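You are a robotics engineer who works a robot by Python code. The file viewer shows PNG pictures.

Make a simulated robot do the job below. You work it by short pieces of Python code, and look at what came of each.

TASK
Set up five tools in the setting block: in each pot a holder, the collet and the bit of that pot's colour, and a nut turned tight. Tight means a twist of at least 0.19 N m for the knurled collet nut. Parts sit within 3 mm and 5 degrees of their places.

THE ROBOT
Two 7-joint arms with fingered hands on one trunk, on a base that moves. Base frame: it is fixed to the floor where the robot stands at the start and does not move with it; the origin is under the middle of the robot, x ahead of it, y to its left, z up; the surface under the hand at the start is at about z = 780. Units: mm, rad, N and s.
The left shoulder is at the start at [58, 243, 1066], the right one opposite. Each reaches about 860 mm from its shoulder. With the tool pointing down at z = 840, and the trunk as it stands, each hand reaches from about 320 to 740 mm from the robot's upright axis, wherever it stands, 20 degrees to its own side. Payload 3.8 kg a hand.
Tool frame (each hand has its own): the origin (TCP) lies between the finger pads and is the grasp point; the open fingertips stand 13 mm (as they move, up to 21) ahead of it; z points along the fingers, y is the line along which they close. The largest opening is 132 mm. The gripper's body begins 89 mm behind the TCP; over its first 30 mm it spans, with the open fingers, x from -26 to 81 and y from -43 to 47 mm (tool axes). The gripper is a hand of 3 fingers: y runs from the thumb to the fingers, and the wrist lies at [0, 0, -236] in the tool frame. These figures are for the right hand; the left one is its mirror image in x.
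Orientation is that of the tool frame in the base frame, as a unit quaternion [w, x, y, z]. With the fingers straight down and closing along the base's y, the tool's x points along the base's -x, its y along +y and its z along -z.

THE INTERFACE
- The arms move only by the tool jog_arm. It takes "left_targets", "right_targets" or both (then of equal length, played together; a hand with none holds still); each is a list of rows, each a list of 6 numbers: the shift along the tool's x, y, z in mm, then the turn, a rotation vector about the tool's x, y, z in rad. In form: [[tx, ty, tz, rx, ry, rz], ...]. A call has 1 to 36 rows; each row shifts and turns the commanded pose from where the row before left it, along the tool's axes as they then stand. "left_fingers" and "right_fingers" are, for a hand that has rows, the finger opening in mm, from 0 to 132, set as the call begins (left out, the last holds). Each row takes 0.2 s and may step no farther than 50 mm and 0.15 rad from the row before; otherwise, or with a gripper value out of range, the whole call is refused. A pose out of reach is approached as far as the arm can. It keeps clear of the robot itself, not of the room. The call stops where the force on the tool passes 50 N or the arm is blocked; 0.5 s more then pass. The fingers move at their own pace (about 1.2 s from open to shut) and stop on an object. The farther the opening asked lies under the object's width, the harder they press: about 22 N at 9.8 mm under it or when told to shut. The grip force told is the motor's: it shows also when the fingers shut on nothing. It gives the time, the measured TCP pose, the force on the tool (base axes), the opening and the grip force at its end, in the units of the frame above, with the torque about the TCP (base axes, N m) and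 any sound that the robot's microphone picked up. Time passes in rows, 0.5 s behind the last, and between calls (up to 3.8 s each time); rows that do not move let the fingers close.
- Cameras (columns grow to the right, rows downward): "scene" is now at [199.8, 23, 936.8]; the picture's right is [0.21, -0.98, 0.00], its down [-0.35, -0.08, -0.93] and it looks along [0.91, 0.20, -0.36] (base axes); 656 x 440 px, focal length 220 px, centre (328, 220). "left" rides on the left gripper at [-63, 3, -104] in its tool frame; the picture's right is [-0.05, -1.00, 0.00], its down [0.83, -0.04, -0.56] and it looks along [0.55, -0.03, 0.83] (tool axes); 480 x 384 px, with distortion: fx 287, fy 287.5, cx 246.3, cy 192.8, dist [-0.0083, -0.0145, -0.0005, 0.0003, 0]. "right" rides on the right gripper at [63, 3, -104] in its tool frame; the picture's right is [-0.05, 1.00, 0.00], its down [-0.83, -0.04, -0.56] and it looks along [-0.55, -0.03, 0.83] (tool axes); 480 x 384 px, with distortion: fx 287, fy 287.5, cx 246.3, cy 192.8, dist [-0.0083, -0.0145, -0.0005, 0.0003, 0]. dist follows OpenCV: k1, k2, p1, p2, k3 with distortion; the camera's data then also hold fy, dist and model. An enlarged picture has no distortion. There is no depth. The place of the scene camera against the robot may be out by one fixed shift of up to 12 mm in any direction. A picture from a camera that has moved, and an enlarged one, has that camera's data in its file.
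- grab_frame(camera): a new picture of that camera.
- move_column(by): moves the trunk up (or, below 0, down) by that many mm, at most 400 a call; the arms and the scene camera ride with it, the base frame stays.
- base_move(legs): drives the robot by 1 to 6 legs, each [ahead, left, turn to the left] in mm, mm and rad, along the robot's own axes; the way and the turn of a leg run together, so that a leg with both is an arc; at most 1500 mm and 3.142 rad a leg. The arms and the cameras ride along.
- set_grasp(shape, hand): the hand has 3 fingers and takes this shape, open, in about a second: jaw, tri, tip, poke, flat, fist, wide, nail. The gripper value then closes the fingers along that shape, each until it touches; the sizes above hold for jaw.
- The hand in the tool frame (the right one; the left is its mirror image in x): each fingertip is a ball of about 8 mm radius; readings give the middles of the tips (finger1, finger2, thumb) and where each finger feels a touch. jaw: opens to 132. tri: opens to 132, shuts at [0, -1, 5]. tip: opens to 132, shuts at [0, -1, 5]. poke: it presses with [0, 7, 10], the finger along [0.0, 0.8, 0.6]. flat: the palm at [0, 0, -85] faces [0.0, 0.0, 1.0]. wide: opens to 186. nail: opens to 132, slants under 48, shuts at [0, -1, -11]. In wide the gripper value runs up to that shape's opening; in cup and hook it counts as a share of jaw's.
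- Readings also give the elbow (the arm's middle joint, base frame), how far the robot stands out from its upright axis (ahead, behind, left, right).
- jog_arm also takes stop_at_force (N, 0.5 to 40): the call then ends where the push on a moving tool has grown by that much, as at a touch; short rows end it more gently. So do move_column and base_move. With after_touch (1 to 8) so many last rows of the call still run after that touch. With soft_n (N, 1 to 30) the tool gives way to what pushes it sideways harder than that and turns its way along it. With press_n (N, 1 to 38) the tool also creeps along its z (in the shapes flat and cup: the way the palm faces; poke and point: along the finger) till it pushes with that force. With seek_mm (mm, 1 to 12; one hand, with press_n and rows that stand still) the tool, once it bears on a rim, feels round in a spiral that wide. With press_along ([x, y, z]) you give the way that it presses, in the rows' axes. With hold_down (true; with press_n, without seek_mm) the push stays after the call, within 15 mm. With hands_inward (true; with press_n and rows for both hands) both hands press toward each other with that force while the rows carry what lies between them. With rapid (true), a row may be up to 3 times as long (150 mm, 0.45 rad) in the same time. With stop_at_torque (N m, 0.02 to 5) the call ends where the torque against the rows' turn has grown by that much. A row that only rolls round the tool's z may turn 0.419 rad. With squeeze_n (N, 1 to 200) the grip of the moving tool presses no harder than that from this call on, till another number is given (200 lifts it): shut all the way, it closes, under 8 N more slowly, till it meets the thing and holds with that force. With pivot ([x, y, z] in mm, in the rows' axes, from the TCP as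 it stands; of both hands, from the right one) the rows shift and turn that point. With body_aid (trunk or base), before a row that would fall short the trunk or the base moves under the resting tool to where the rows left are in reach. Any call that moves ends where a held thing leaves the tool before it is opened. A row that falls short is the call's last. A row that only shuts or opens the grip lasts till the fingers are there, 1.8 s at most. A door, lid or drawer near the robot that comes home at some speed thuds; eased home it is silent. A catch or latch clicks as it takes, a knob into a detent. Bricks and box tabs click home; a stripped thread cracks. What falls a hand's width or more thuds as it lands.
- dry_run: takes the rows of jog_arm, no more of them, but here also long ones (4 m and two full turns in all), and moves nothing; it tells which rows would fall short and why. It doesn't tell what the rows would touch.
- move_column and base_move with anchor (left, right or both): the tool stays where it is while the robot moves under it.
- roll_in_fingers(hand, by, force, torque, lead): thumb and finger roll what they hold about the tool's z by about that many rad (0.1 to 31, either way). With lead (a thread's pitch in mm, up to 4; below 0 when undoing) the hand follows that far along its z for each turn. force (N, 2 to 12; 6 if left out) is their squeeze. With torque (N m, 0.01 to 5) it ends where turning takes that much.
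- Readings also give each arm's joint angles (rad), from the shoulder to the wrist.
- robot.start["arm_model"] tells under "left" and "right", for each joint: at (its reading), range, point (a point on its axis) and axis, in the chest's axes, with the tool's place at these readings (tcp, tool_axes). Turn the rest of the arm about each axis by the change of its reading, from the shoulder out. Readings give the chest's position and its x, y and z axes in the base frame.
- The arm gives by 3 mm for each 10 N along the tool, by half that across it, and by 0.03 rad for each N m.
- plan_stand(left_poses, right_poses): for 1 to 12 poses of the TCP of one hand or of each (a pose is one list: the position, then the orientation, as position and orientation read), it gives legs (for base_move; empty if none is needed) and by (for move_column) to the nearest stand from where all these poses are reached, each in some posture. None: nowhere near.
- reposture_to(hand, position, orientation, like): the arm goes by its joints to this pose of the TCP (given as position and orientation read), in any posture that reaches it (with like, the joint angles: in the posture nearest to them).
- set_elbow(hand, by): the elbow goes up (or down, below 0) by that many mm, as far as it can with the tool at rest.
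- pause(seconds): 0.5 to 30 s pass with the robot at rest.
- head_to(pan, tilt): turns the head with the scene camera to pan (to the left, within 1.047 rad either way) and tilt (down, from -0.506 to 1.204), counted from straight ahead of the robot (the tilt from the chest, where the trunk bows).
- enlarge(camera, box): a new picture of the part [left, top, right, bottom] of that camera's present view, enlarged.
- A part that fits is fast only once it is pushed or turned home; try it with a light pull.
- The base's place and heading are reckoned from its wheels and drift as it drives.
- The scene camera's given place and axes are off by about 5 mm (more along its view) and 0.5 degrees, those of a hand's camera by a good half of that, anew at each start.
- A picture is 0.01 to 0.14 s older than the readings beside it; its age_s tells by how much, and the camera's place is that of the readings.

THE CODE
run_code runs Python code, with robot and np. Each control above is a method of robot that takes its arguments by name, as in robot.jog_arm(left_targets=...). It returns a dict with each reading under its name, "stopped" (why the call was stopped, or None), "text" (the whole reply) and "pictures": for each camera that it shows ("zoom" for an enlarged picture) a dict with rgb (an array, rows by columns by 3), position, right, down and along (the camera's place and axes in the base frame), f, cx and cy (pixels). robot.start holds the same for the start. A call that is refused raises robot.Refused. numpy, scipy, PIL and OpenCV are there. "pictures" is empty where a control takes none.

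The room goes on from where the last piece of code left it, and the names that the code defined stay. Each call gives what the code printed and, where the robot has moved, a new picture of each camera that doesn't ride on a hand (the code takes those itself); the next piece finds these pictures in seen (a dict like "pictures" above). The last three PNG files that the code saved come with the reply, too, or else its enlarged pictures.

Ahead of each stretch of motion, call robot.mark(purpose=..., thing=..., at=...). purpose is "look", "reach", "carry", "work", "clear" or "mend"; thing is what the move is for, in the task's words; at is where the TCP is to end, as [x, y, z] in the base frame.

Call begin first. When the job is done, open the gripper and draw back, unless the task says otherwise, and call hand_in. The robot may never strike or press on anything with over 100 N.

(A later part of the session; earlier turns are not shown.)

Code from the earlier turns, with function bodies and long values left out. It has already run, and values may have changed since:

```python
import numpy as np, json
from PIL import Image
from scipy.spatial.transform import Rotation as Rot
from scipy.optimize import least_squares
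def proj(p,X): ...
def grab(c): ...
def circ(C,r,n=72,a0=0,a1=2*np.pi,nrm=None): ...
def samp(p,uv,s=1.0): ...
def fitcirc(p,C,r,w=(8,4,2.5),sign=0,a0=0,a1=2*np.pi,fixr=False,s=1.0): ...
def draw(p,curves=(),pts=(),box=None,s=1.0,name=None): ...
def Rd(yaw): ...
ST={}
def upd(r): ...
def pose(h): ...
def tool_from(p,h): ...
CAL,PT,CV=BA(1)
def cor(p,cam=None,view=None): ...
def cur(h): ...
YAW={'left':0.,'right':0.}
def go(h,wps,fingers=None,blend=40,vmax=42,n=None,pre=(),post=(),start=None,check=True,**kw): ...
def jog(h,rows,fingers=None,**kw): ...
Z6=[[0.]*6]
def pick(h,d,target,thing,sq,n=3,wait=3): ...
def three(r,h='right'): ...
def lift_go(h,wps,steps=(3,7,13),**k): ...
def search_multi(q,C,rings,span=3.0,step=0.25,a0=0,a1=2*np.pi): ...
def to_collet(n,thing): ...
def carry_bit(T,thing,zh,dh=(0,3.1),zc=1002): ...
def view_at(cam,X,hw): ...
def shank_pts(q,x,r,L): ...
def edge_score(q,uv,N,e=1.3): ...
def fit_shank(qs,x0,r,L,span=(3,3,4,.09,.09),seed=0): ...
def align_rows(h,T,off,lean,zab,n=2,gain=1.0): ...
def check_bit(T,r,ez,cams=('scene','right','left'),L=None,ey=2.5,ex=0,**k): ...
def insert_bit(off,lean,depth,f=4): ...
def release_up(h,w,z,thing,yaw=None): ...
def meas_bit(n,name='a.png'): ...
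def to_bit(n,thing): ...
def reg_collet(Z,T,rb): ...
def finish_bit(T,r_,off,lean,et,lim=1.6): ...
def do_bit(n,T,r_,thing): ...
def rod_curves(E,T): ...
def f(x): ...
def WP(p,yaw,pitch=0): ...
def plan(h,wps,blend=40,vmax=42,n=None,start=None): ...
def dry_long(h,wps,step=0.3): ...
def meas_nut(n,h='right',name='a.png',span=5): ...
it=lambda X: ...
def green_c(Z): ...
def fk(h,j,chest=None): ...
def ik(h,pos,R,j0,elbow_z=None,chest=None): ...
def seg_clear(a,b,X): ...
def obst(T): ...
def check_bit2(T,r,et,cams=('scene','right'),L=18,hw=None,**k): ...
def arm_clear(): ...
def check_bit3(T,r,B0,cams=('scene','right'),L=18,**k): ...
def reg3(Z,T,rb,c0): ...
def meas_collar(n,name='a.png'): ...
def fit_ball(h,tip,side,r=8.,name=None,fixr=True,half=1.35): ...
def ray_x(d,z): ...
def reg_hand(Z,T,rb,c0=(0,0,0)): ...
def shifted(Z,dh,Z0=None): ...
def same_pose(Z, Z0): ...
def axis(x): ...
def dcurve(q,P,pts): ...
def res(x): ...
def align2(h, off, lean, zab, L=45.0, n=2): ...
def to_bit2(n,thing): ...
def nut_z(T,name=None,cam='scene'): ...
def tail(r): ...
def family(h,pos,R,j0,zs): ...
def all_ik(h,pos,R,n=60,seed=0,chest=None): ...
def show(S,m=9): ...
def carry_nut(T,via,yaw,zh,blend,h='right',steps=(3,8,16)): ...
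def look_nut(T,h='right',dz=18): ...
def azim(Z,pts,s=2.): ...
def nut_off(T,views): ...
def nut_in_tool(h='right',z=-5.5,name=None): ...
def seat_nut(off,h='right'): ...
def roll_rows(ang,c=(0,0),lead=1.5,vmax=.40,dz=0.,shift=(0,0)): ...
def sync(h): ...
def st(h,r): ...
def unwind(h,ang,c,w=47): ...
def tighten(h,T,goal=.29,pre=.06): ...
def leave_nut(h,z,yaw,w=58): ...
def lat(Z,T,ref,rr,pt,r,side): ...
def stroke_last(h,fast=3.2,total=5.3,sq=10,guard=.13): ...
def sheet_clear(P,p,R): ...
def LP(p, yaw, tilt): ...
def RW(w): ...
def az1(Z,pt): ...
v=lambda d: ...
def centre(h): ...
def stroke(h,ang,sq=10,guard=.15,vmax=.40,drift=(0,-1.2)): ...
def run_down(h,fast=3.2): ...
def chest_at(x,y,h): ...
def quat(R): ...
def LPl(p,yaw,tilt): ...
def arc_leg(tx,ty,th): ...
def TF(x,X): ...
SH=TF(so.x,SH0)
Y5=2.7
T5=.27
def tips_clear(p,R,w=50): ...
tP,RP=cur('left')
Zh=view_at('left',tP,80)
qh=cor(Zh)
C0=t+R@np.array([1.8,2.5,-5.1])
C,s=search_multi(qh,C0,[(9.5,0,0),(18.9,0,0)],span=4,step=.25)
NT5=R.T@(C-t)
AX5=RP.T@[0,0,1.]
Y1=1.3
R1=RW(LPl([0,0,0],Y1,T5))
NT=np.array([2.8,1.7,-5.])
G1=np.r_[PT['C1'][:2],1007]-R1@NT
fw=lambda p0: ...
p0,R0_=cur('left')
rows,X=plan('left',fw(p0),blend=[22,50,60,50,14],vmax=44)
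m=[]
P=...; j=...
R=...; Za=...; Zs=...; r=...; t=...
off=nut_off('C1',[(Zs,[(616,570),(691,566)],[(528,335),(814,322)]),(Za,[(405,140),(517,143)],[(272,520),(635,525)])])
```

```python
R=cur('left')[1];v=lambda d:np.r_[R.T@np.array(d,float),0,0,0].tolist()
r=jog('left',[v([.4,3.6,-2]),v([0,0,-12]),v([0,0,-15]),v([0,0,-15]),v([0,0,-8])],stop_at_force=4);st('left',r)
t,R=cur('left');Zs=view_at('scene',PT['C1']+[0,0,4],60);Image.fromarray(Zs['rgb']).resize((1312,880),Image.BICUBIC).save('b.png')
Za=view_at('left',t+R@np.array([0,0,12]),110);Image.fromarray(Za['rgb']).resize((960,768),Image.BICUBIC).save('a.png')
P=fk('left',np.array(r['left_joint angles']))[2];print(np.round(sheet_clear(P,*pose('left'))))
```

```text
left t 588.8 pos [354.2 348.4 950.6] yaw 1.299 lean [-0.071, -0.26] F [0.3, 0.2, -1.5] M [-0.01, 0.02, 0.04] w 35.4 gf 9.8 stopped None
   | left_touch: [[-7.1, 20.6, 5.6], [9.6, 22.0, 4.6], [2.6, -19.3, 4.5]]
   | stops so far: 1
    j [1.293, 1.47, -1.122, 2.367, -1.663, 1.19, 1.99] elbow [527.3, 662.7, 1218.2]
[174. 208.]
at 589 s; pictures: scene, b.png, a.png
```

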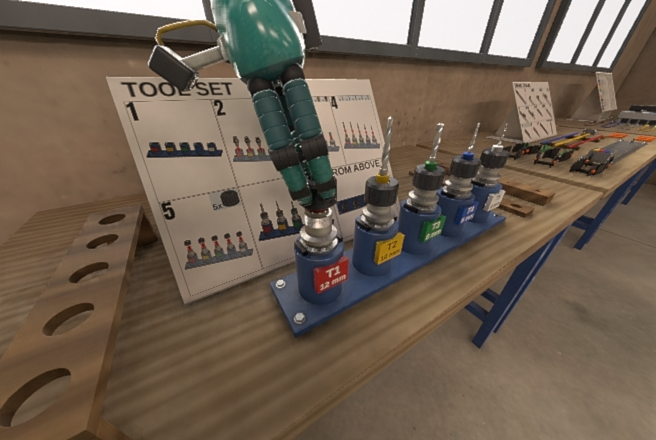

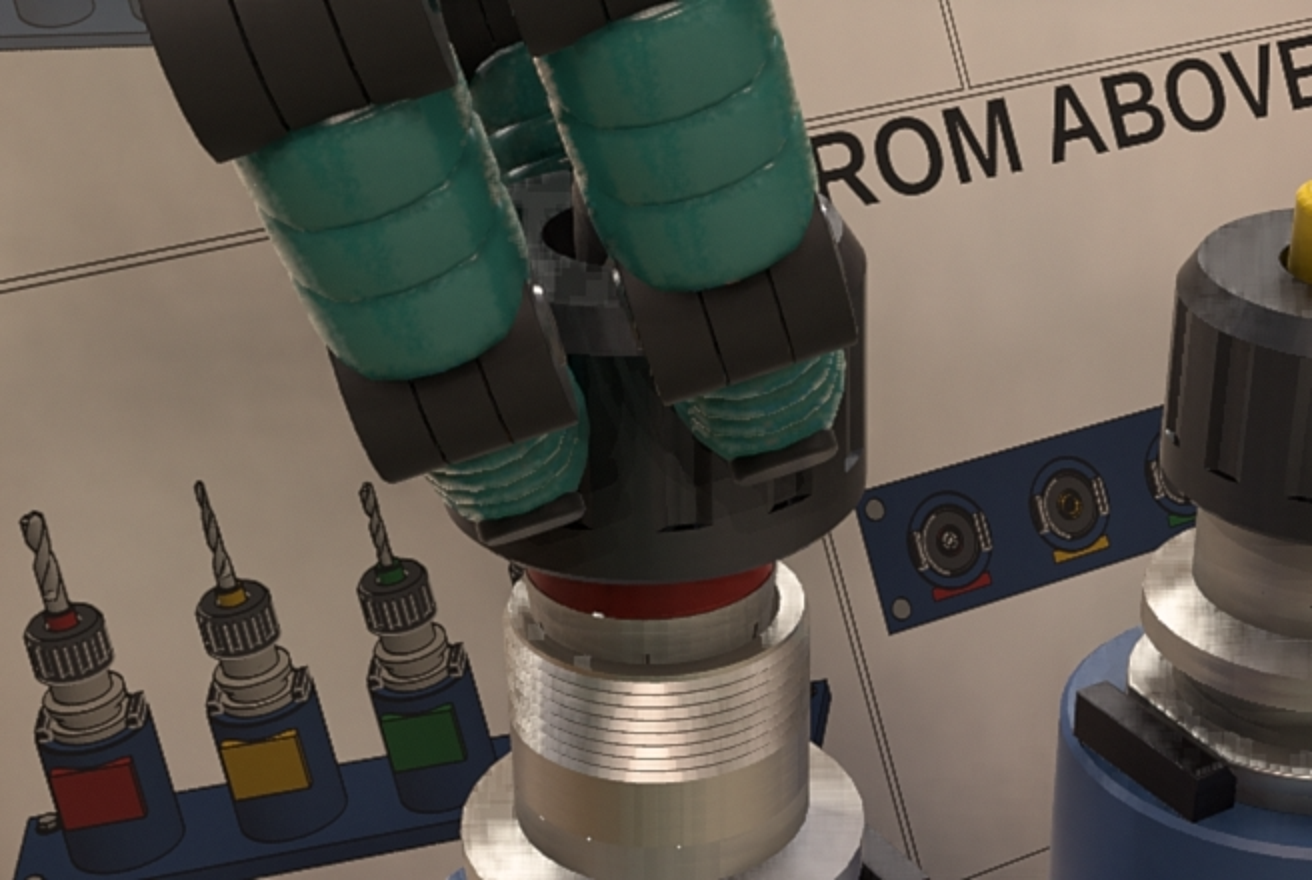

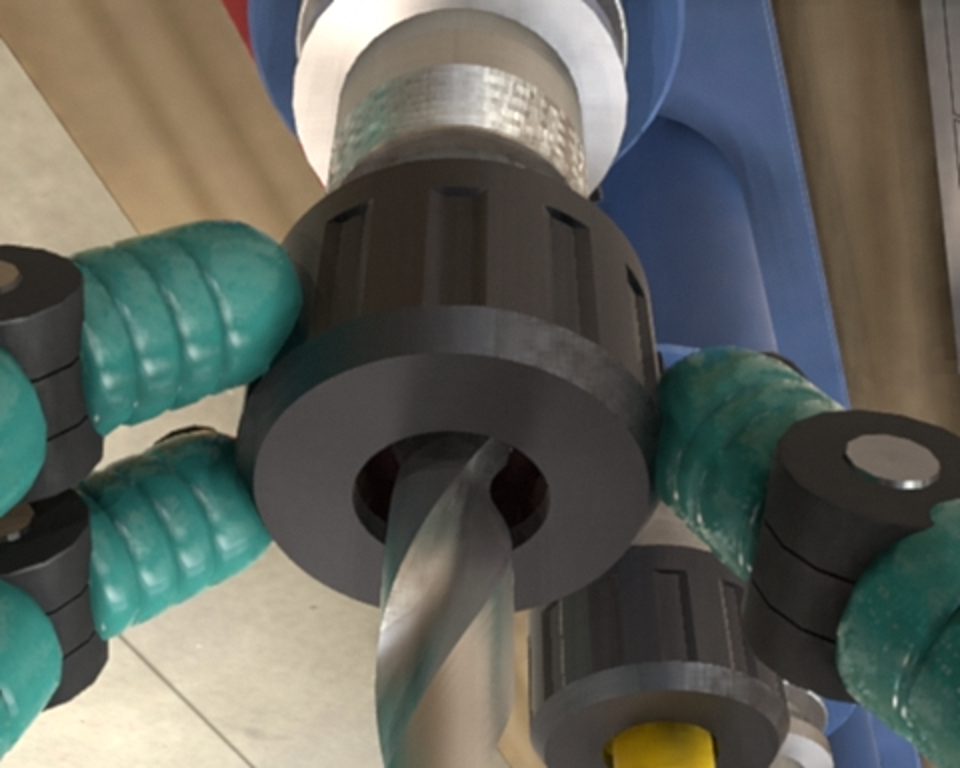

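```python
print(nut_off('C1',[(Zs,[(503,640),(809,640)],[(440,480),(866,470)]),(Za,[(293,100),(626,105)],[(353,492),(549,497)])]))
r=jog('left',[v([0,0,-4]),v([0,0,-3])]+[v([0,0,-2.5])]*7,stop_at_force=3);st('left',r)
t,R=cur('left');Zs=view_at('scene',PT['C1']+[0,0,-4],60);Image.fromarray(Zs['rgb']).resize((1312,880),Image.BICUBIC).save('b.png')
Za=view_at('left',t+R@np.array([0,0,6]),110);Image.fromarray(Za['rgb']).resize((960,768),Image.BICUBIC).save('a.png')
```

```text
lateral [-0.23  0.06] [[0.36, 0.93], [0.97, -0.25]]
[ 0.   -0.24]
left t 591.1 pos [353.5 347.8 933.3] yaw 1.301 lean [-0.068, -0.261] F [-1.4, -2.4, -0.7] M [0.0, -0.05, 0.05] w 36.2 gf 10.2 stopped stopped in row 9 (left hand): the force on the tool changed by as much as was asked; the commanded pose now lies on the row's line, as far along as the tool got
   | left_touch: [[-7.1, 19.1, 4.7], [10.3, 20.7, 3.2], [1.8, -19.1, 4.4]]
   | stops so far: 1
   | stopped in row 9 (left hand): the force on the tool changed by as much as was asked; the commanded pose now lies on the row's line, as far along as the tool got
    j [1.253, 1.452, -1.141, 2.365, -1.724, 1.169, 2.002] elbow [529.0, 659.9, 1206.0]
at 591 s; pictures: scene, b.png, a.png
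```

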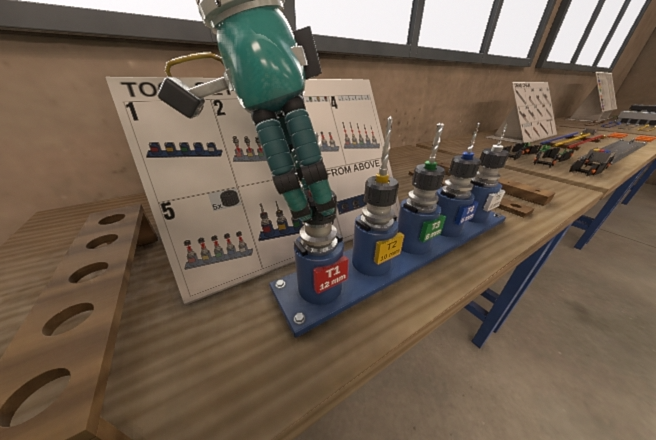

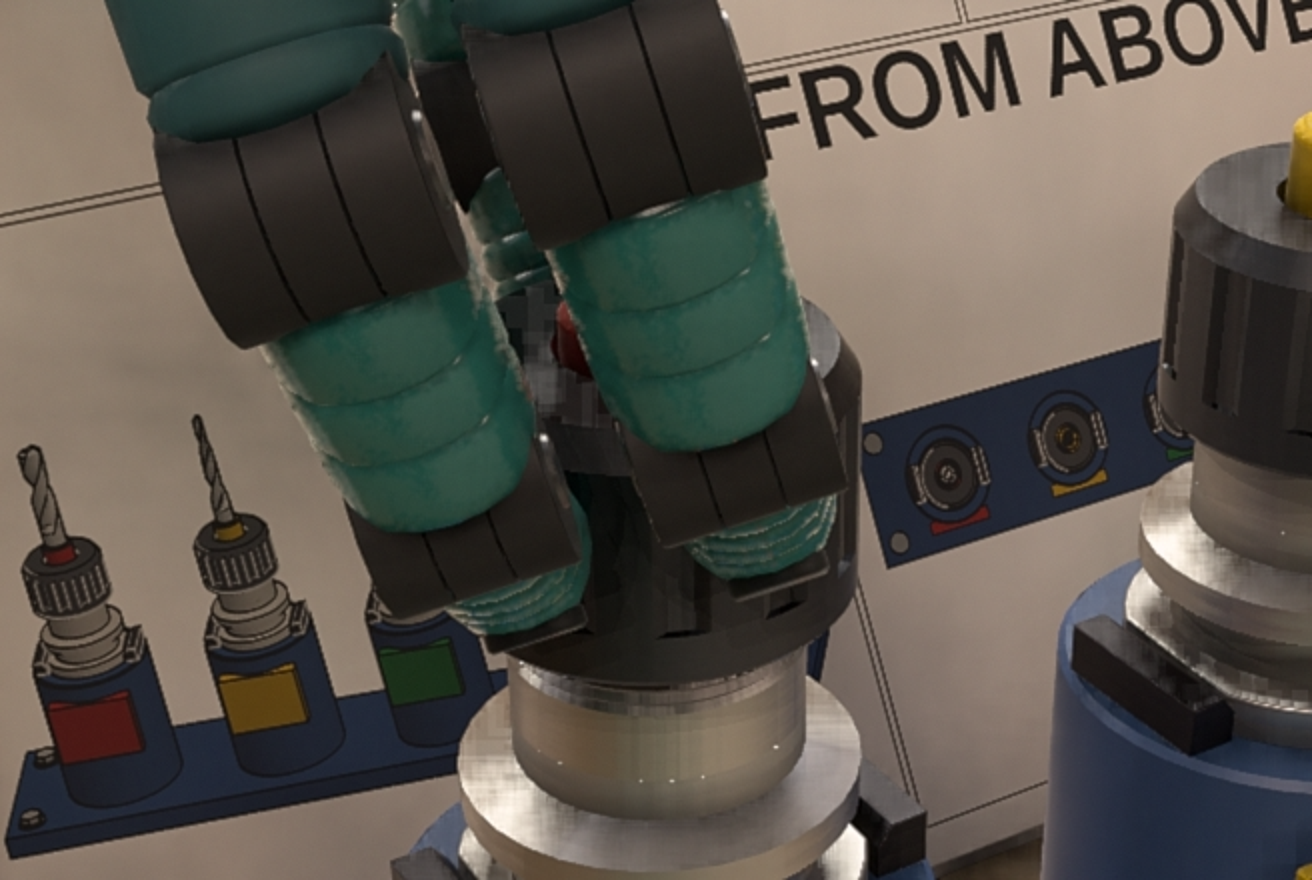

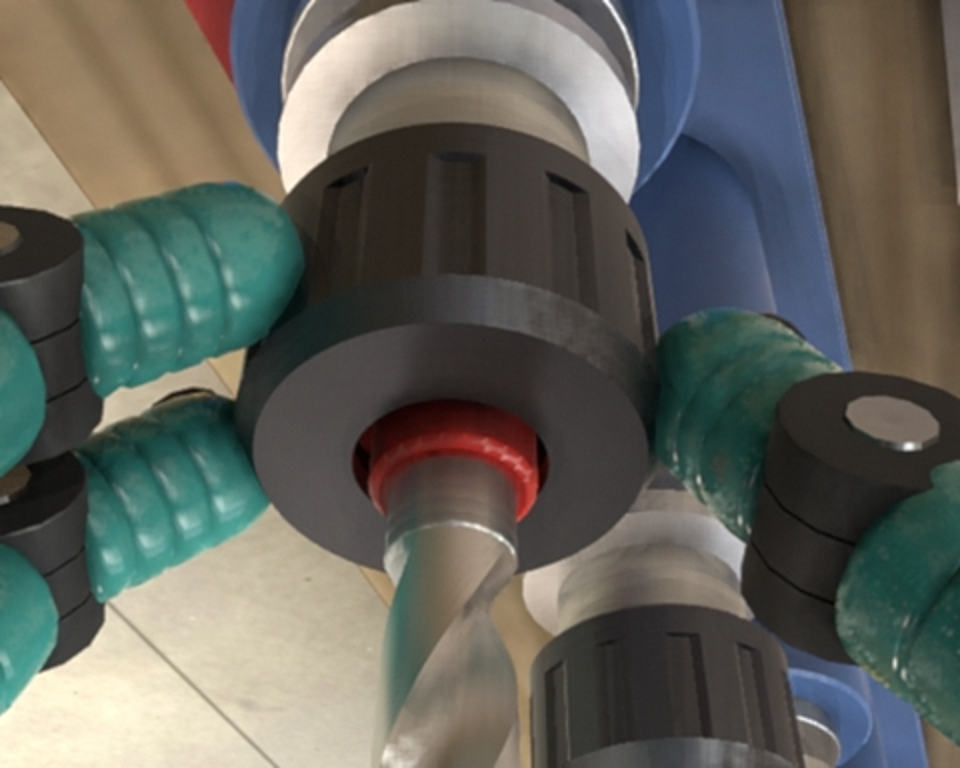

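```python
OFFC={'right':(-.9,0,19.12),'left':(-.2,1.9,18.93)}
def centre(h):
    c,rr,s=nut_in_tool(h);o=np.array([63 if h=='right' else -63,3,-104.]);k=np.clip(OFFC[h][2]/rr,.975,1.025)
    c=o+(c-o)*(1+(k-1)*.7);z=c[2];c=c[:2]-OFFC[h][:2];print('    nut in tool',c.round(1),'z %.1f r %.2f s %.2f'%(z,rr,s));return c if s>.55 else np.array([0,.5])
def nut_in_tool(h='right',z=-5.5,name=None):
    t,R=cur(h);Z=view_at(h,t+R@np.array([0,0,z]),80);q=cor(Z);t,R=tool_from(Z,h);C0=t+R@np.array([OFFC[h][0],OFFC[h][1]+.5,z])
    C,s=search_multi(q,C0,[(9.55,0,0),(18.9,0,0)],span=4.5,step=.25);F=fitcirc(q,C,18.9,w=(2.5,2),sign=0)
    return R.T@(F['C']-t),F['r'],s
sync('left');t,R=cur('left');N=t+R@np.array([3.2,1.2,-5.]);Rn=Rd(YAW['left']);tn=N-Rn@np.array([0,.5,-5.3])
jv,e,P=ik('left',tn,Rn,np.array(ST['left_joint angles']));print(jv.round(2),P[3].round(0),np.round(sheet_clear(P,tn,Rn)))
rv=Rot.from_matrix(R.T@Rn).as_rotvec();rows=list(Z6);p,Q=t,R
for u in(.25,.7,1):
    Qn=R@Rot.from_rotvec(rv*u).as_matrix();pn=t+(tn-t)*u;rows.append(np.r_[Q.T@(pn-p),Rot.from_matrix(Q.T@Qn).as_rotvec()].tolist());p,Q=pn,Qn
rows+=roll_rows(-(2.66-jv[6]),(0,.5),lead=0)
dr=robot.dry_run(left_targets=rows+roll_rows(5.35,(0,.5)))['text'];print(len(rows),dr[:500])
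if dr.startswith('every row'):
    robot.mark(purpose='work',thing='nut',at=[float(tn[0]),float(tn[1]),928.])
    r=jog('left',rows,fingers=49);sync('left');st('left',r)
    j7=r['left_joint angles'][6]
    r=stroke('left',min(5.35,2.68+j7),drift=(0,0));sync('left')
    P=fk('left',np.array(r['left_joint angles']))[2];print(np.round(sheet_clear(P,*pose('left'))))
    t,R=cur('left');Zs=view_at('scene',PT['C1']+[0,0,-4],60);Image.fromarray(Zs['rgb']).resize((1312,880),Image.BICUBIC).save('b.png')
    Za=view_at('left',t+R@np.array([0,0,2]),100);Image.fromarray(Za['rgb']).resize((960,768),Image.BICUBIC).save('a.png')
```

```text
[ 1.4   1.25 -1.21  2.2  -1.58  1.47  2.02] [ 524.  590. 1200.] [155. 214.]
7 every row is in reach
left fingertips at the last pose, as now bent (base frame): [[334.0, 328.0, 927.0], [357.0, 319.0, 926.0], [359.0, 372.0, 927.0]]
left t 593.7 pos [351.5 347.6 933.6] yaw 1.945 lean [0.001, 0.004] F [0.8, -0.6, 0.0] M [-0.01, -0.01, 0.01] w 49.6 gf 0.0 stopped None
   | stops so far: 1
    j [1.374, 1.243, -1.18, 2.199, -1.588, 1.491, 2.662] elbow [526.2, 589.4, 1192.0]
    nut in tool [1.4 3. ] z -6.3 r 19.14 s 0.74
left t 597.2 pos [348.3 346.7 931.7] yaw 2.877 lean [-0.008, -0.001] F [-2.4, 1.6, 0.3] M [0.01, 0.01, 0.07] w 35.9 gf 9.9 stopped None
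   | left_touch: [[-6.4, 19.9, 5.1], [10.3, 22.5, 5.0], [2.6, -18.3, 4.0]]
   | stops so far: 1
    j [1.398, 1.239, -1.21, 2.197, -1.585, 1.47, -2.684] elbow [525.5, 586.6, 1194.3]
[152. 215.]
at 597 s; pictures: scene, b.png, a.png
```

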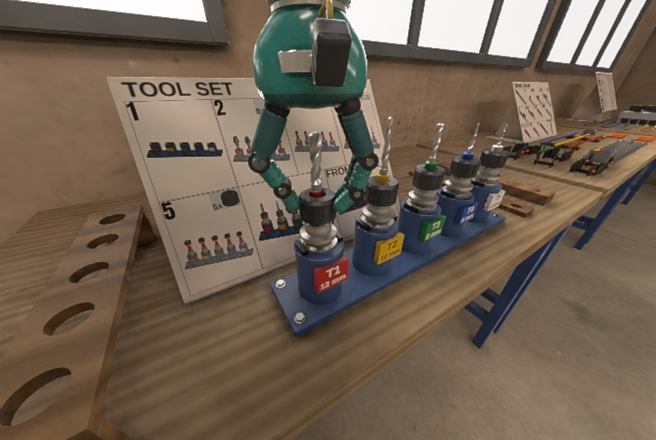

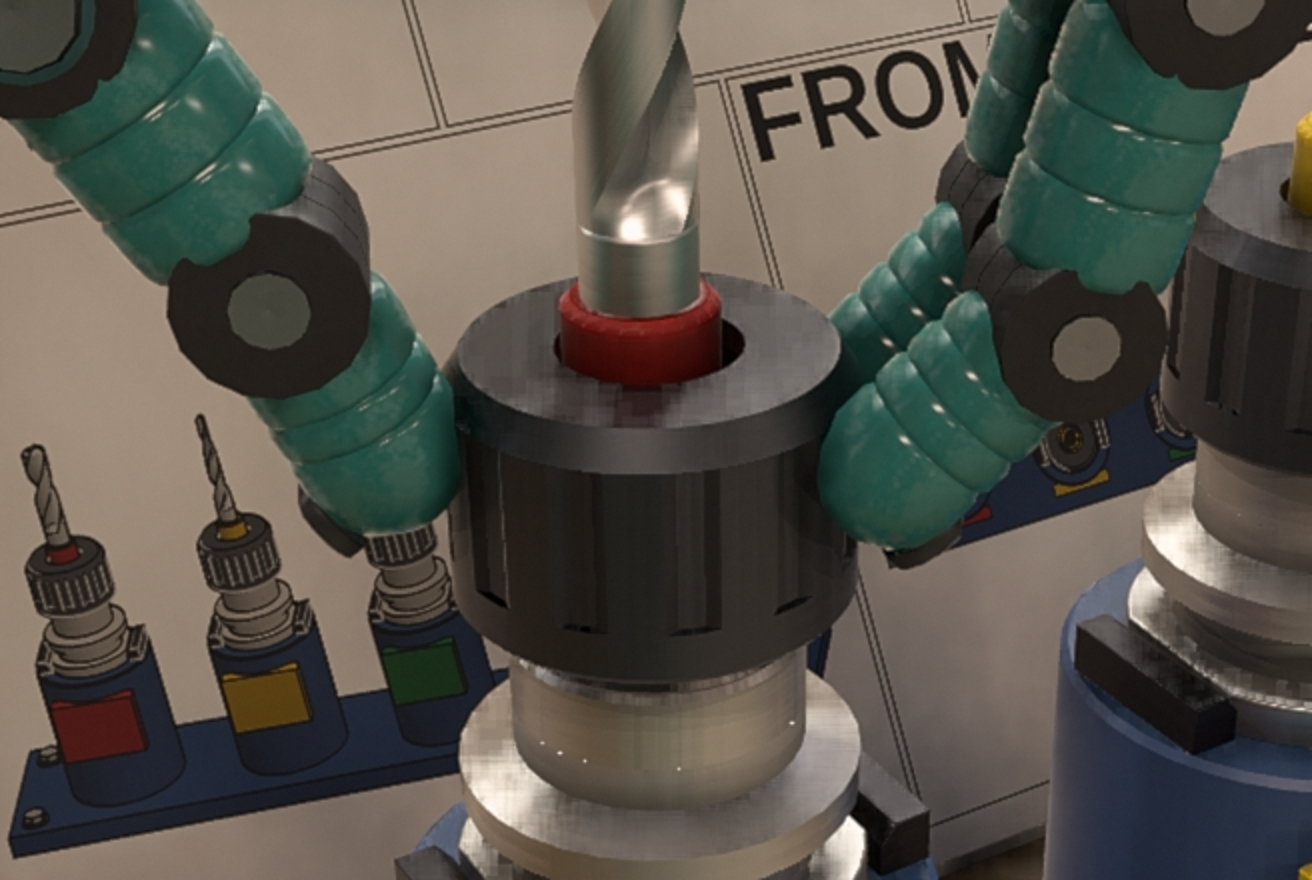

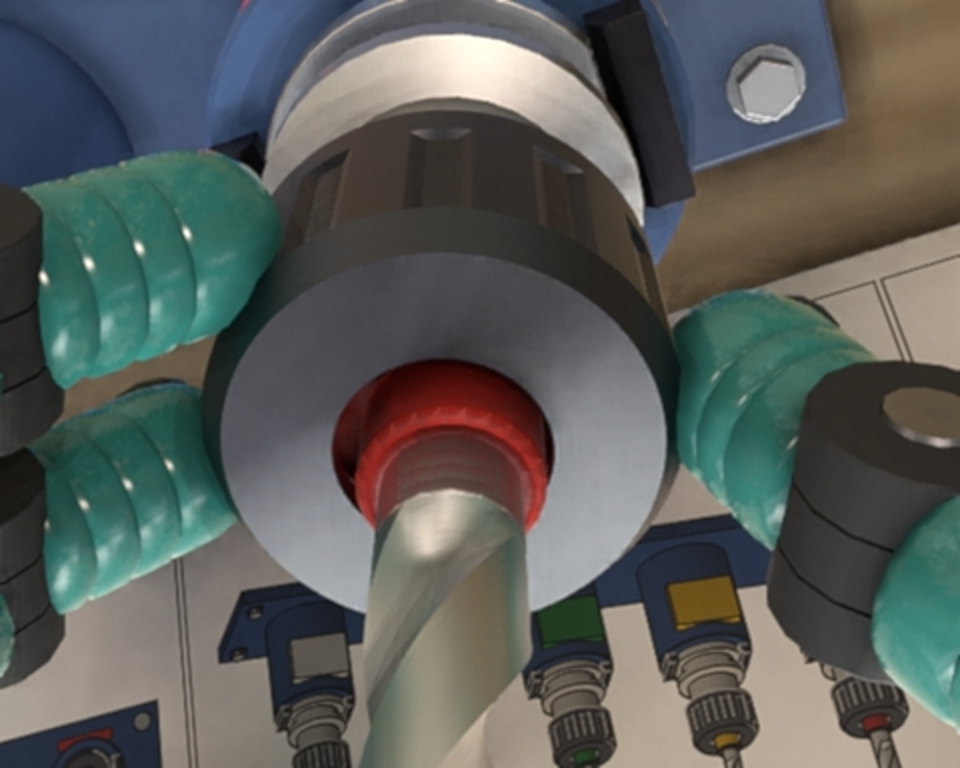

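```python
def edge_fit(q,f,x0,sc,ws=(5,3,1.5)):
    x=np.array(x0,float)
    for w in ws:
        P=f(x);uv=[proj(q,c) for c in P];E=[]
        for u in uv:
            T=np.gradient(u,axis=0);T/=np.linalg.norm(T,axis=1)[:,None];N=np.c_[T[:,1],-T[:,0]];t=np.arange(-w,w+.01,.1)
            g=np.linalg.norm(np.gradient(samp(q,u[:,None]+t[None,:,None]*N[:,None]),axis=1),axis=2);k=g.argmax(1);E.append((u+t[k][:,None]*N,N,(k>0)&(k<len(t)-1)))
        res=lambda x:np.concatenate([((proj(q,c)-e)*N).sum(1)[ok] for c,(e,N,ok) in zip(f(x),E)])
        s=least_squares(res,x,loss='cauchy',f_scale=.5,x_scale=sc);x=s.x
    return x,np.median(abs(s.fun))
def ring(C,a,r,dz,a0,a1,n=40):
    a=np.array([a[0],a[1],1.]);a/=np.linalg.norm(a);e1=np.cross([0,1,0],a);e1/=np.linalg.norm(e1);e2=np.cross(a,e1);an=np.linspace(a0,a1,n)
    return np.array(C)+a*dz+r*(np.outer(np.cos(an),e1)+np.outer(np.sin(an),e2))
Zs=view_at('scene',PT['C1']+[0,0,-8],55);q=cor(Zs);o=q['position'];b=np.arctan2(*(o-PT['C1'])[1::-1]);print(o,b)
Image.fromarray(Zs['rgb']).resize((1312,880),Image.BICUBIC).save('b.png')
Z2=view_at('scene',(PT['C1']+PT['C2'])/2+[0,0,-8],75);Image.fromarray(Z2['rgb']).resize((1312,880),Image.BICUBIC).save('a.png')
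```

```text
[ 147.37  422.24 1039.38] 2.7724018187877717
at 597 s; pictures: b.png, a.png
```

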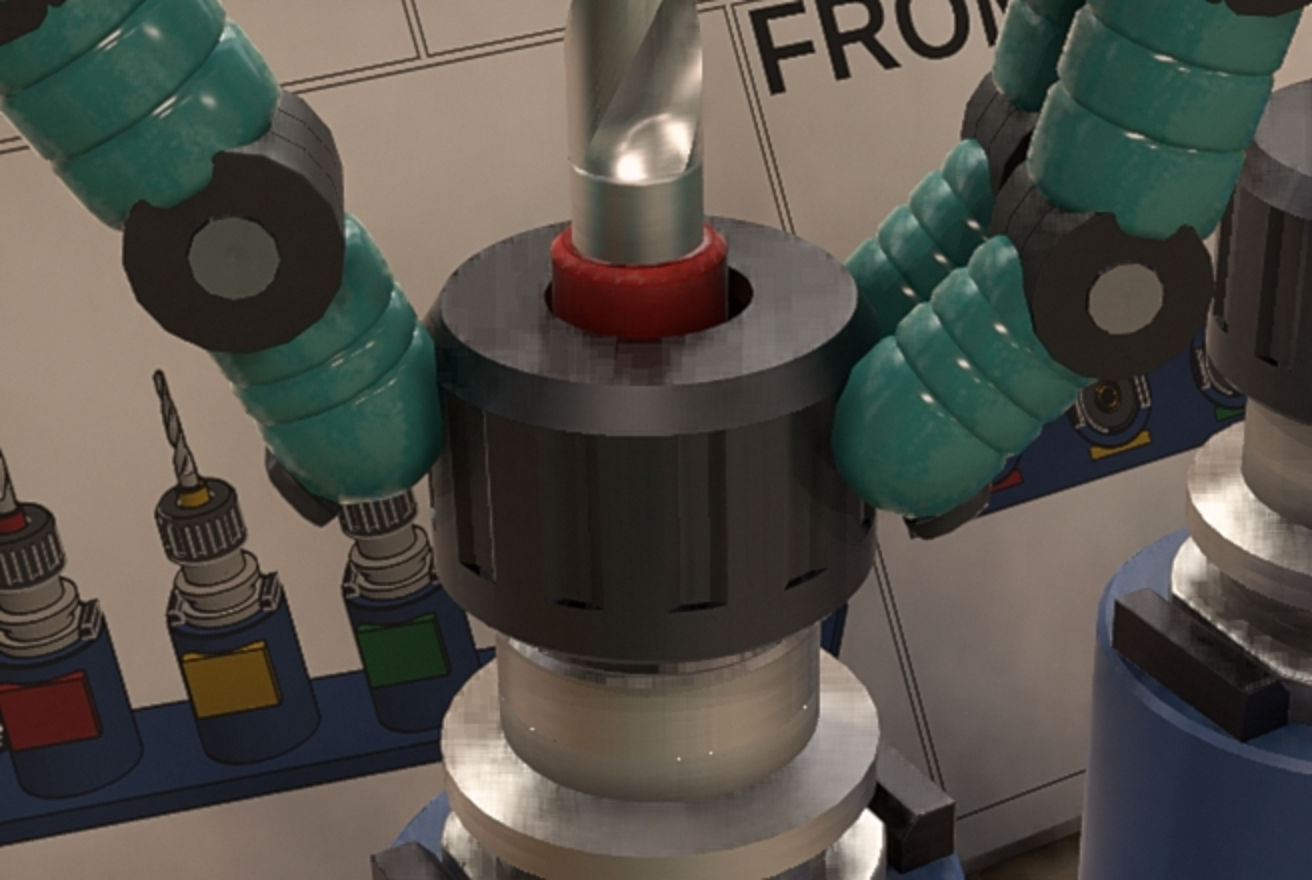

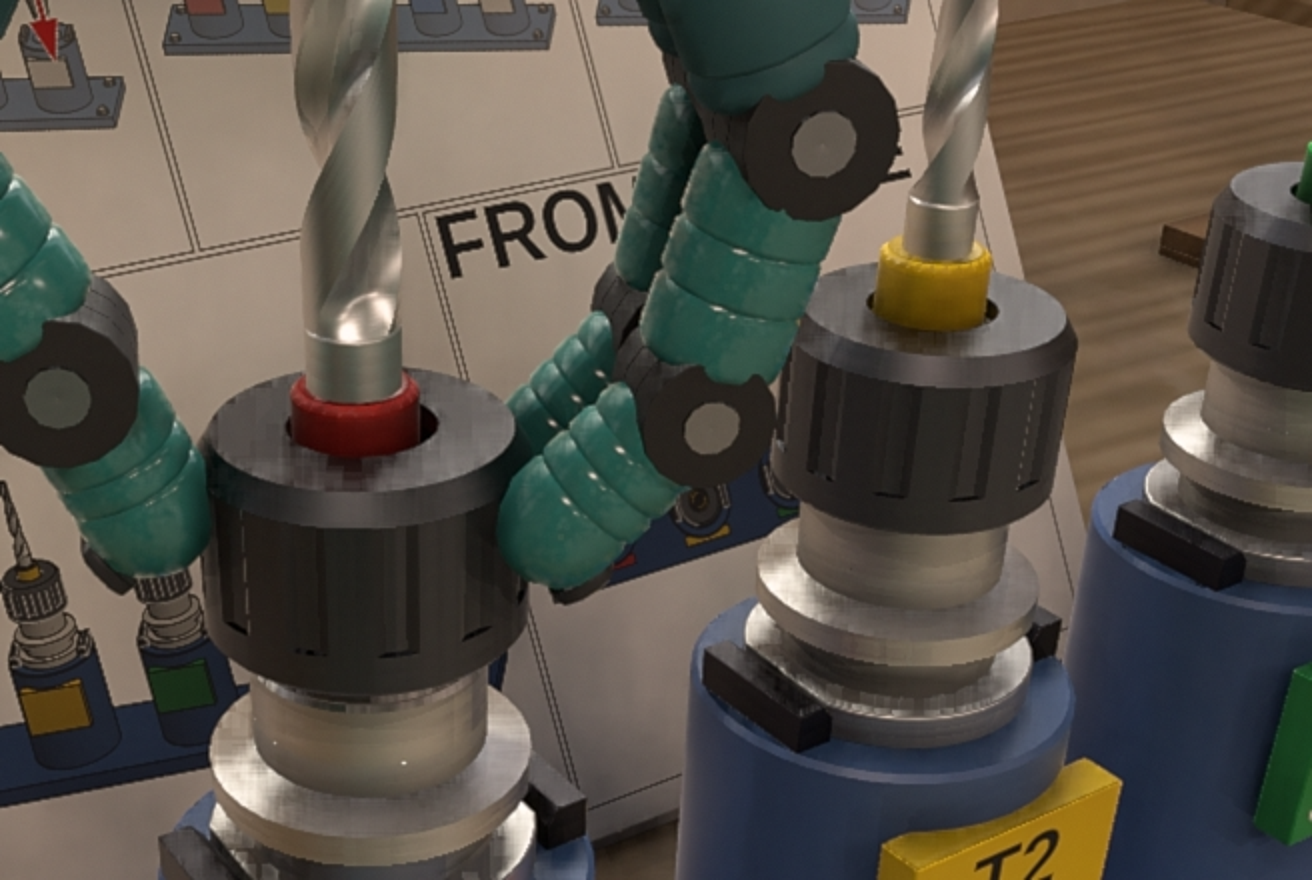

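```python
Zb0=view_at('scene',PT['C1']+[0,0,-8],55)
r=unwind('left',5.35,centre('left'),w=48)
Zb1=view_at('scene',PT['C1']+[0,0,-8],55)
r=stroke('left',5.35,drift=(0,0));sync('left')
Zb2=view_at('scene',PT['C1']+[0,0,-8],55)
Image.fromarray(np.hstack([z['rgb'][60:,180:480] for z in(Zb0,Zb1,Zb2)])).resize((1800,760),Image.BICUBIC).save('b.png')
```

```text
nut in tool [1.7 1.5] z -6.3 r 19.16 s 0.87
left t 601.7 pos [350.8 344.5 931.4] yaw 1.951 lean [-0.003, 0.002] F [-0.2, 0.9, 0.3] M [0.02, 0.01, -0.03] w 47.6 gf 0.1 stopped None
   | stops so far: 1
    nut in tool [-0.7 -0.2] z -6.0 r 19.08 s 0.76
left t 606.0 pos [348.5 344.6 929.1] yaw 2.875 lean [-0.01, -0.003] F [-3.7, -0.8, -0.3] M [-0.05, 0.01, 0.07] w 35.4 gf 9.6 stopped None
   | left_touch: [[-7.7, 20.7, 5.0], [10.5, 19.8, 4.7], [1.8, -20.1, 4.1]]
   | stops so far: 1
    j [1.396, 1.243, -1.211, 2.196, -1.585, 1.464, -2.69] elbow [525.3, 587.6, 1197.9]
at 606 s; pictures: scene, b.png
```

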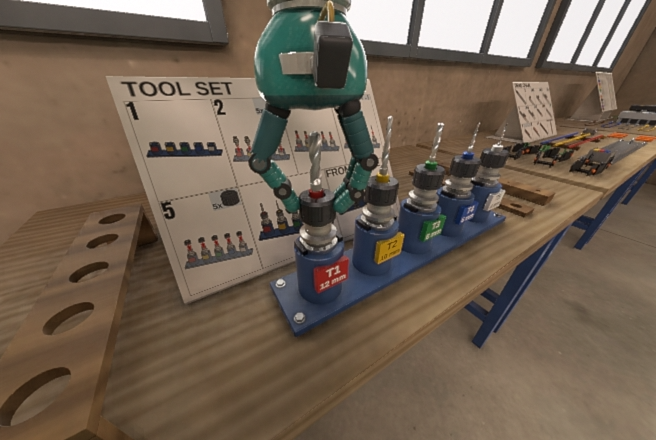

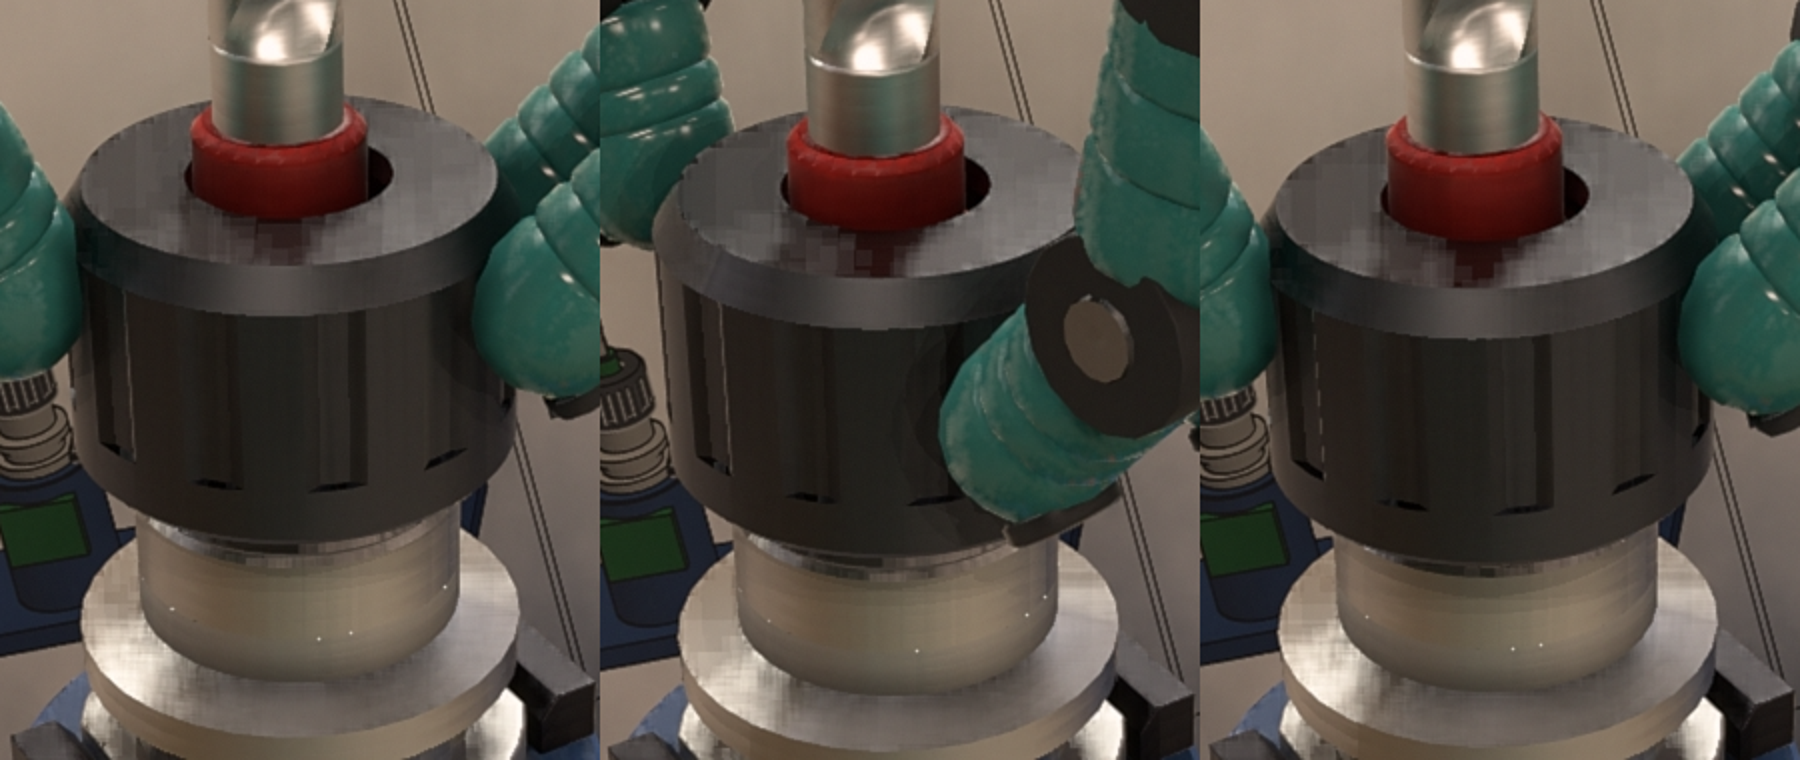

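```python
for k in range(3):
    r=unwind('left',5.35,centre('left'),w=48)
    if r['stopped']:break
    r=stroke('left',5.35,drift=(.8,0)) if k==0 else stroke_last('left',fast=2.4);sync('left')
    if r['stopped']:break
print(k,r['left_joint angles'][6])
t,R=cur('left');Zs=view_at('scene',PT['C1']+[0,0,-8],55);Image.fromarray(Zs['rgb']).resize((1312,880),Image.BICUBIC).save('b.png')
Za=view_at('left',t+R@np.array([0,0,2]),100);Image.fromarray(Za['rgb']).resize((960,768),Image.BICUBIC).save('a.png')
```

```text
nut in tool [0.5 0.6] z -6.5 r 19.20 s 0.83
left t 610.4 pos [351.5 345.5 930.5] yaw 1.948 lean [-0.003, -0.001] F [0.0, 0.4, -0.9] M [-0.01, 0.01, 0.0] w 47.6 gf 0.0 stopped None
   | stops so far: 1
    nut in tool [-0.5  0.8] z -6.4 r 19.19 s 0.70
left t 614.6 pos [351.5 345.  926.8] yaw 2.881 lean [-0.003, -0.004] F [-3.1, -1.0, -0.1] M [-0.05, 0.04, 0.05] w 35.6 gf 9.9 stopped None
   | left_touch: [[-9.0, 19.1, 5.4], [10.4, 21.1, 5.8], [1.3, -19.0, 4.1]]
   | stops so far: 1
    j [1.412, 1.25, -1.229, 2.201, -1.587, 1.454, -2.684] elbow [523.9, 587.9, 1201.8]
    nut in tool [-0.4  1.1] z -6.5 r 19.22 s 0.78
left t 619.1 pos [351.7 345.4 927.7] yaw 1.951 lean [-0.003, 0.002] F [0.9, -0.4, -0.4] M [0.0, -0.02, 0.04] w 47.4 gf 0.1 stopped None
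   | stops so far: 1
    nut in tool [-0.5  0.9] z -6.3 r 19.15 s 0.72
left t 623.3 pos [351.3 342.3 928. ] yaw -1.375 lean [0.003, -0.003] F [0.2, -1.6, -1.1] M [0.03, -0.01, -0.01] w 33.9 gf 10.1 stopped stopped in row 17 (left hand): the torque grew by the amount asked; the commanded pose is now the measured one
   | left_touch: [[-9.0, 18.9, 4.9], [8.6, 20.5, 5.6], [0.9, -19.9, 3.4]]
   | stops so far: 1
   | stopped in row 17 (left hand): the torque grew by the amount asked; the commanded pose is now the measured one
    j [1.398, 1.234, -1.213, 2.194, -1.6, 1.468, -0.653] elbow [523.0, 585.3, 1194.6]
1 -0.653
at 623 s; pictures: scene, b.png, a.png
```

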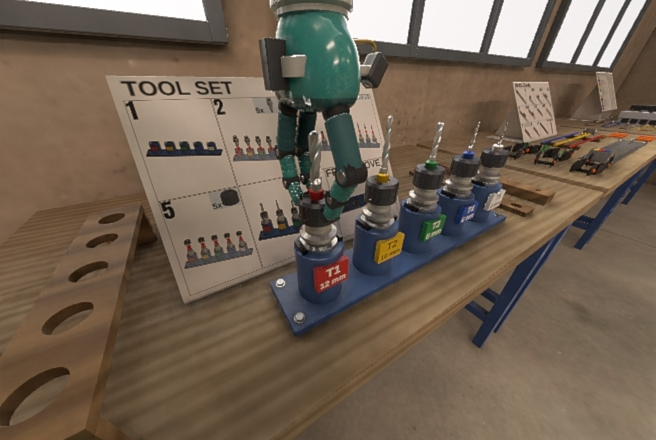

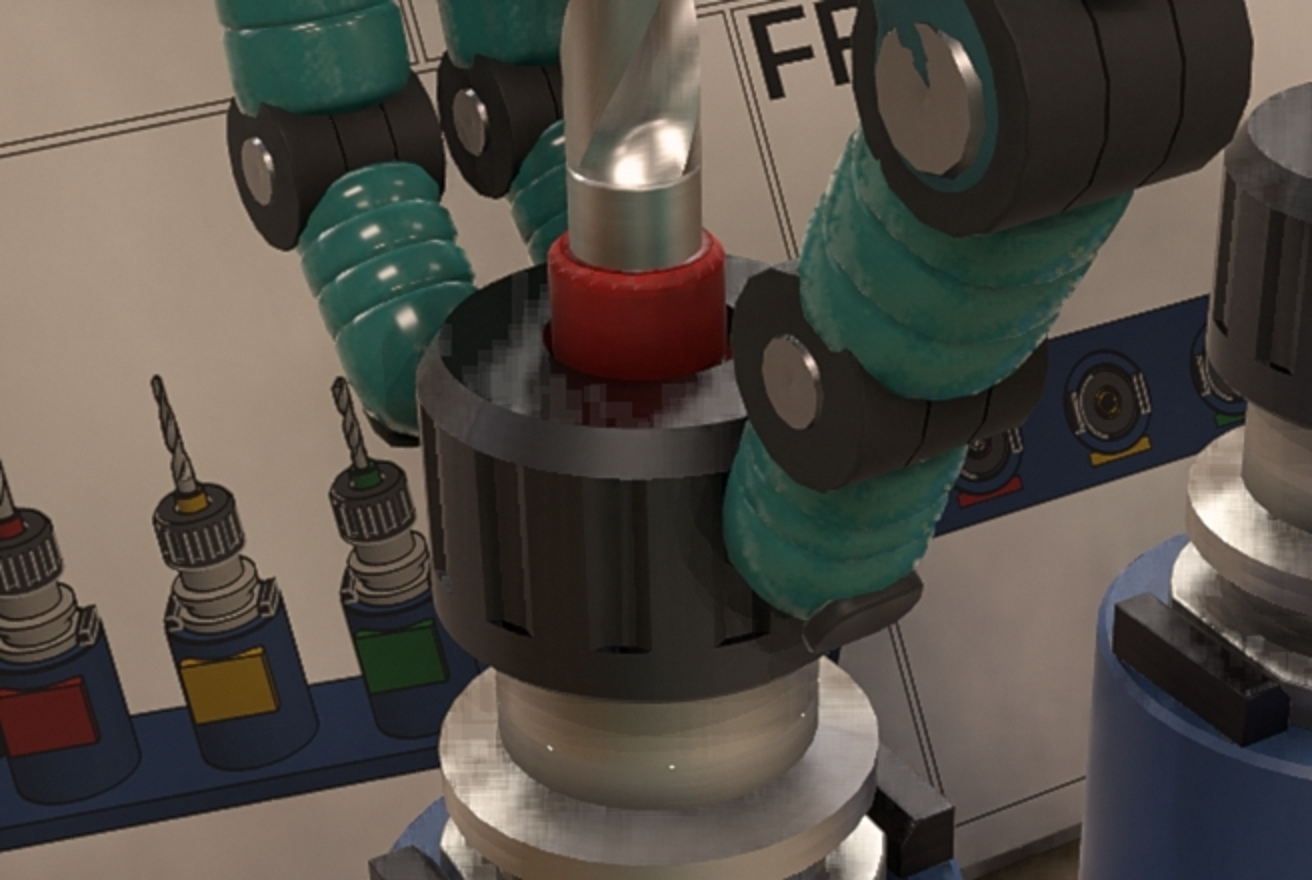

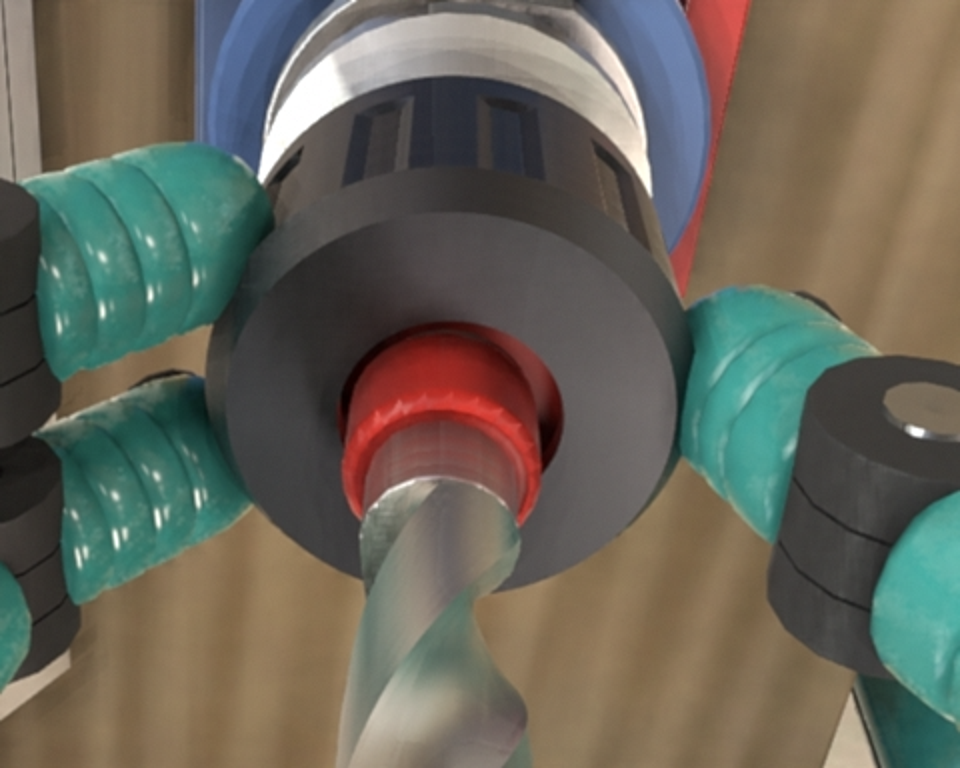

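```python
r=tighten('left','C1',pre=.04)
```

```text
left t 624.1 pos [350.9 342.5 927.9] yaw -1.415 lean [0.005, -0.004] F [0.1, -2.7, 0.9] M [0.02, -0.01, 0.15] w 33.2 gf 21.8 stopped None
   | left_touch: [[-9.2, 19.0, 5.7], [8.1, 20.9, 5.7], [0.7, -19.6, 4.1]]
   | stops so far: 1
left t 626.3 pos [350.9 342.4 927.8] yaw -1.637 lean [0.003, -0.006] F [-0.2, -0.7, 0.5] M [-0.01, 0.0, 0.19] w 33.1 gf 21.8 stopped stopped in row 8 (left hand): the torque grew by the amount asked; the commanded pose is now the measured one
   | left_touch: [[-8.8, 18.6, 4.9], [9.0, 21.7, 6.6], [0.8, -21.0, 4.3]]
   | stops so far: 1
   | stopped in row 8 (left hand): the torque grew by the amount asked; the commanded pose is now the measured one
    start M 0.15, turned 0.222 j7 -0.911 None
at 626 s; pictures: scene, c.png
```

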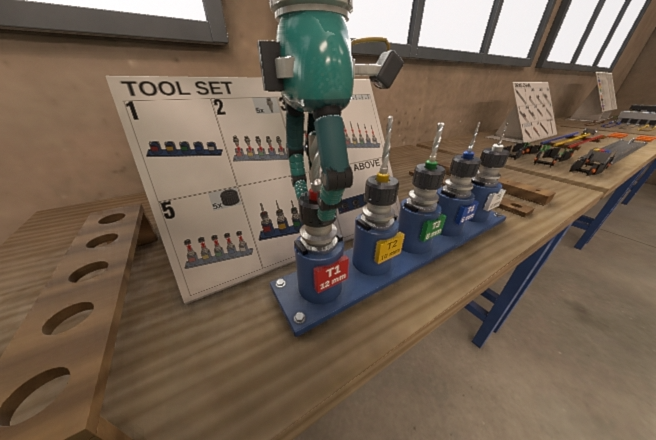

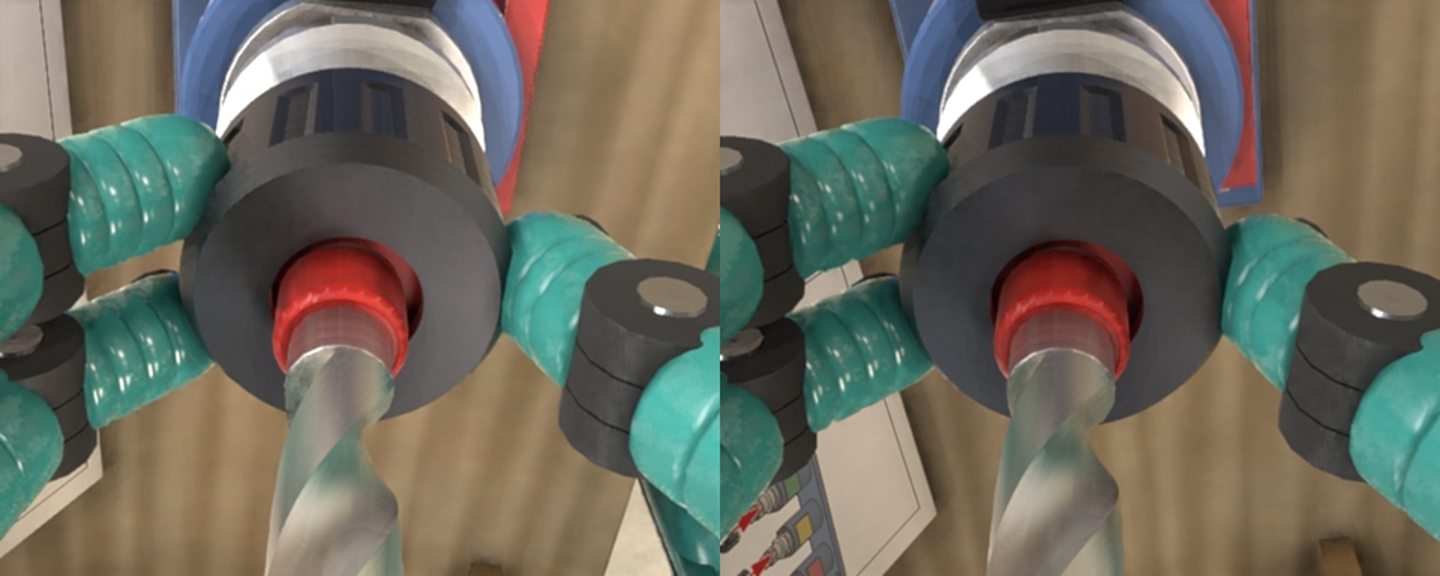

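```python
p0,R=cur('left');robot.mark(purpose='clear',thing='nut',at=[float(p0[0]-30),float(p0[1]+45),1090.])
r=go('left',[[p0[0],p0[1],1035,YAW['left']],[p0[0]-30,p0[1]+45,1090,YAW['left']]],fingers=70,pre=Z6,blend=[15],vmax=40);st('left',r)
Z2=view_at('scene',PT['C3']+[0,30,-20],135);Image.fromarray(Z2['rgb']).resize((1640,1100),Image.BICUBIC).save('a.png')
Image.fromarray(grab('left')['rgb']).resize((960,768),Image.BICUBIC).save('b.png')
Image.fromarray(grab('scene')['rgb']).resize((1312,880),Image.BICUBIC).save('c.png')
```

```text
left t 629.3 pos [ 320.4  387.5 1089.9] yaw -1.646 lean [0.0, 0.0] F [-0.9, 0.3, 0.5] M [-0.02, 0.02, 0.0] w 69.2 gf 0.1 stopped None
   | stops so far: 1
    j [1.693, 1.365, -0.988, 2.283, -1.14, 1.7, -0.829] elbow [516.0, 608.2, 1274.8]
at 629 s; pictures: scene, a.png, b.png, c.png
```

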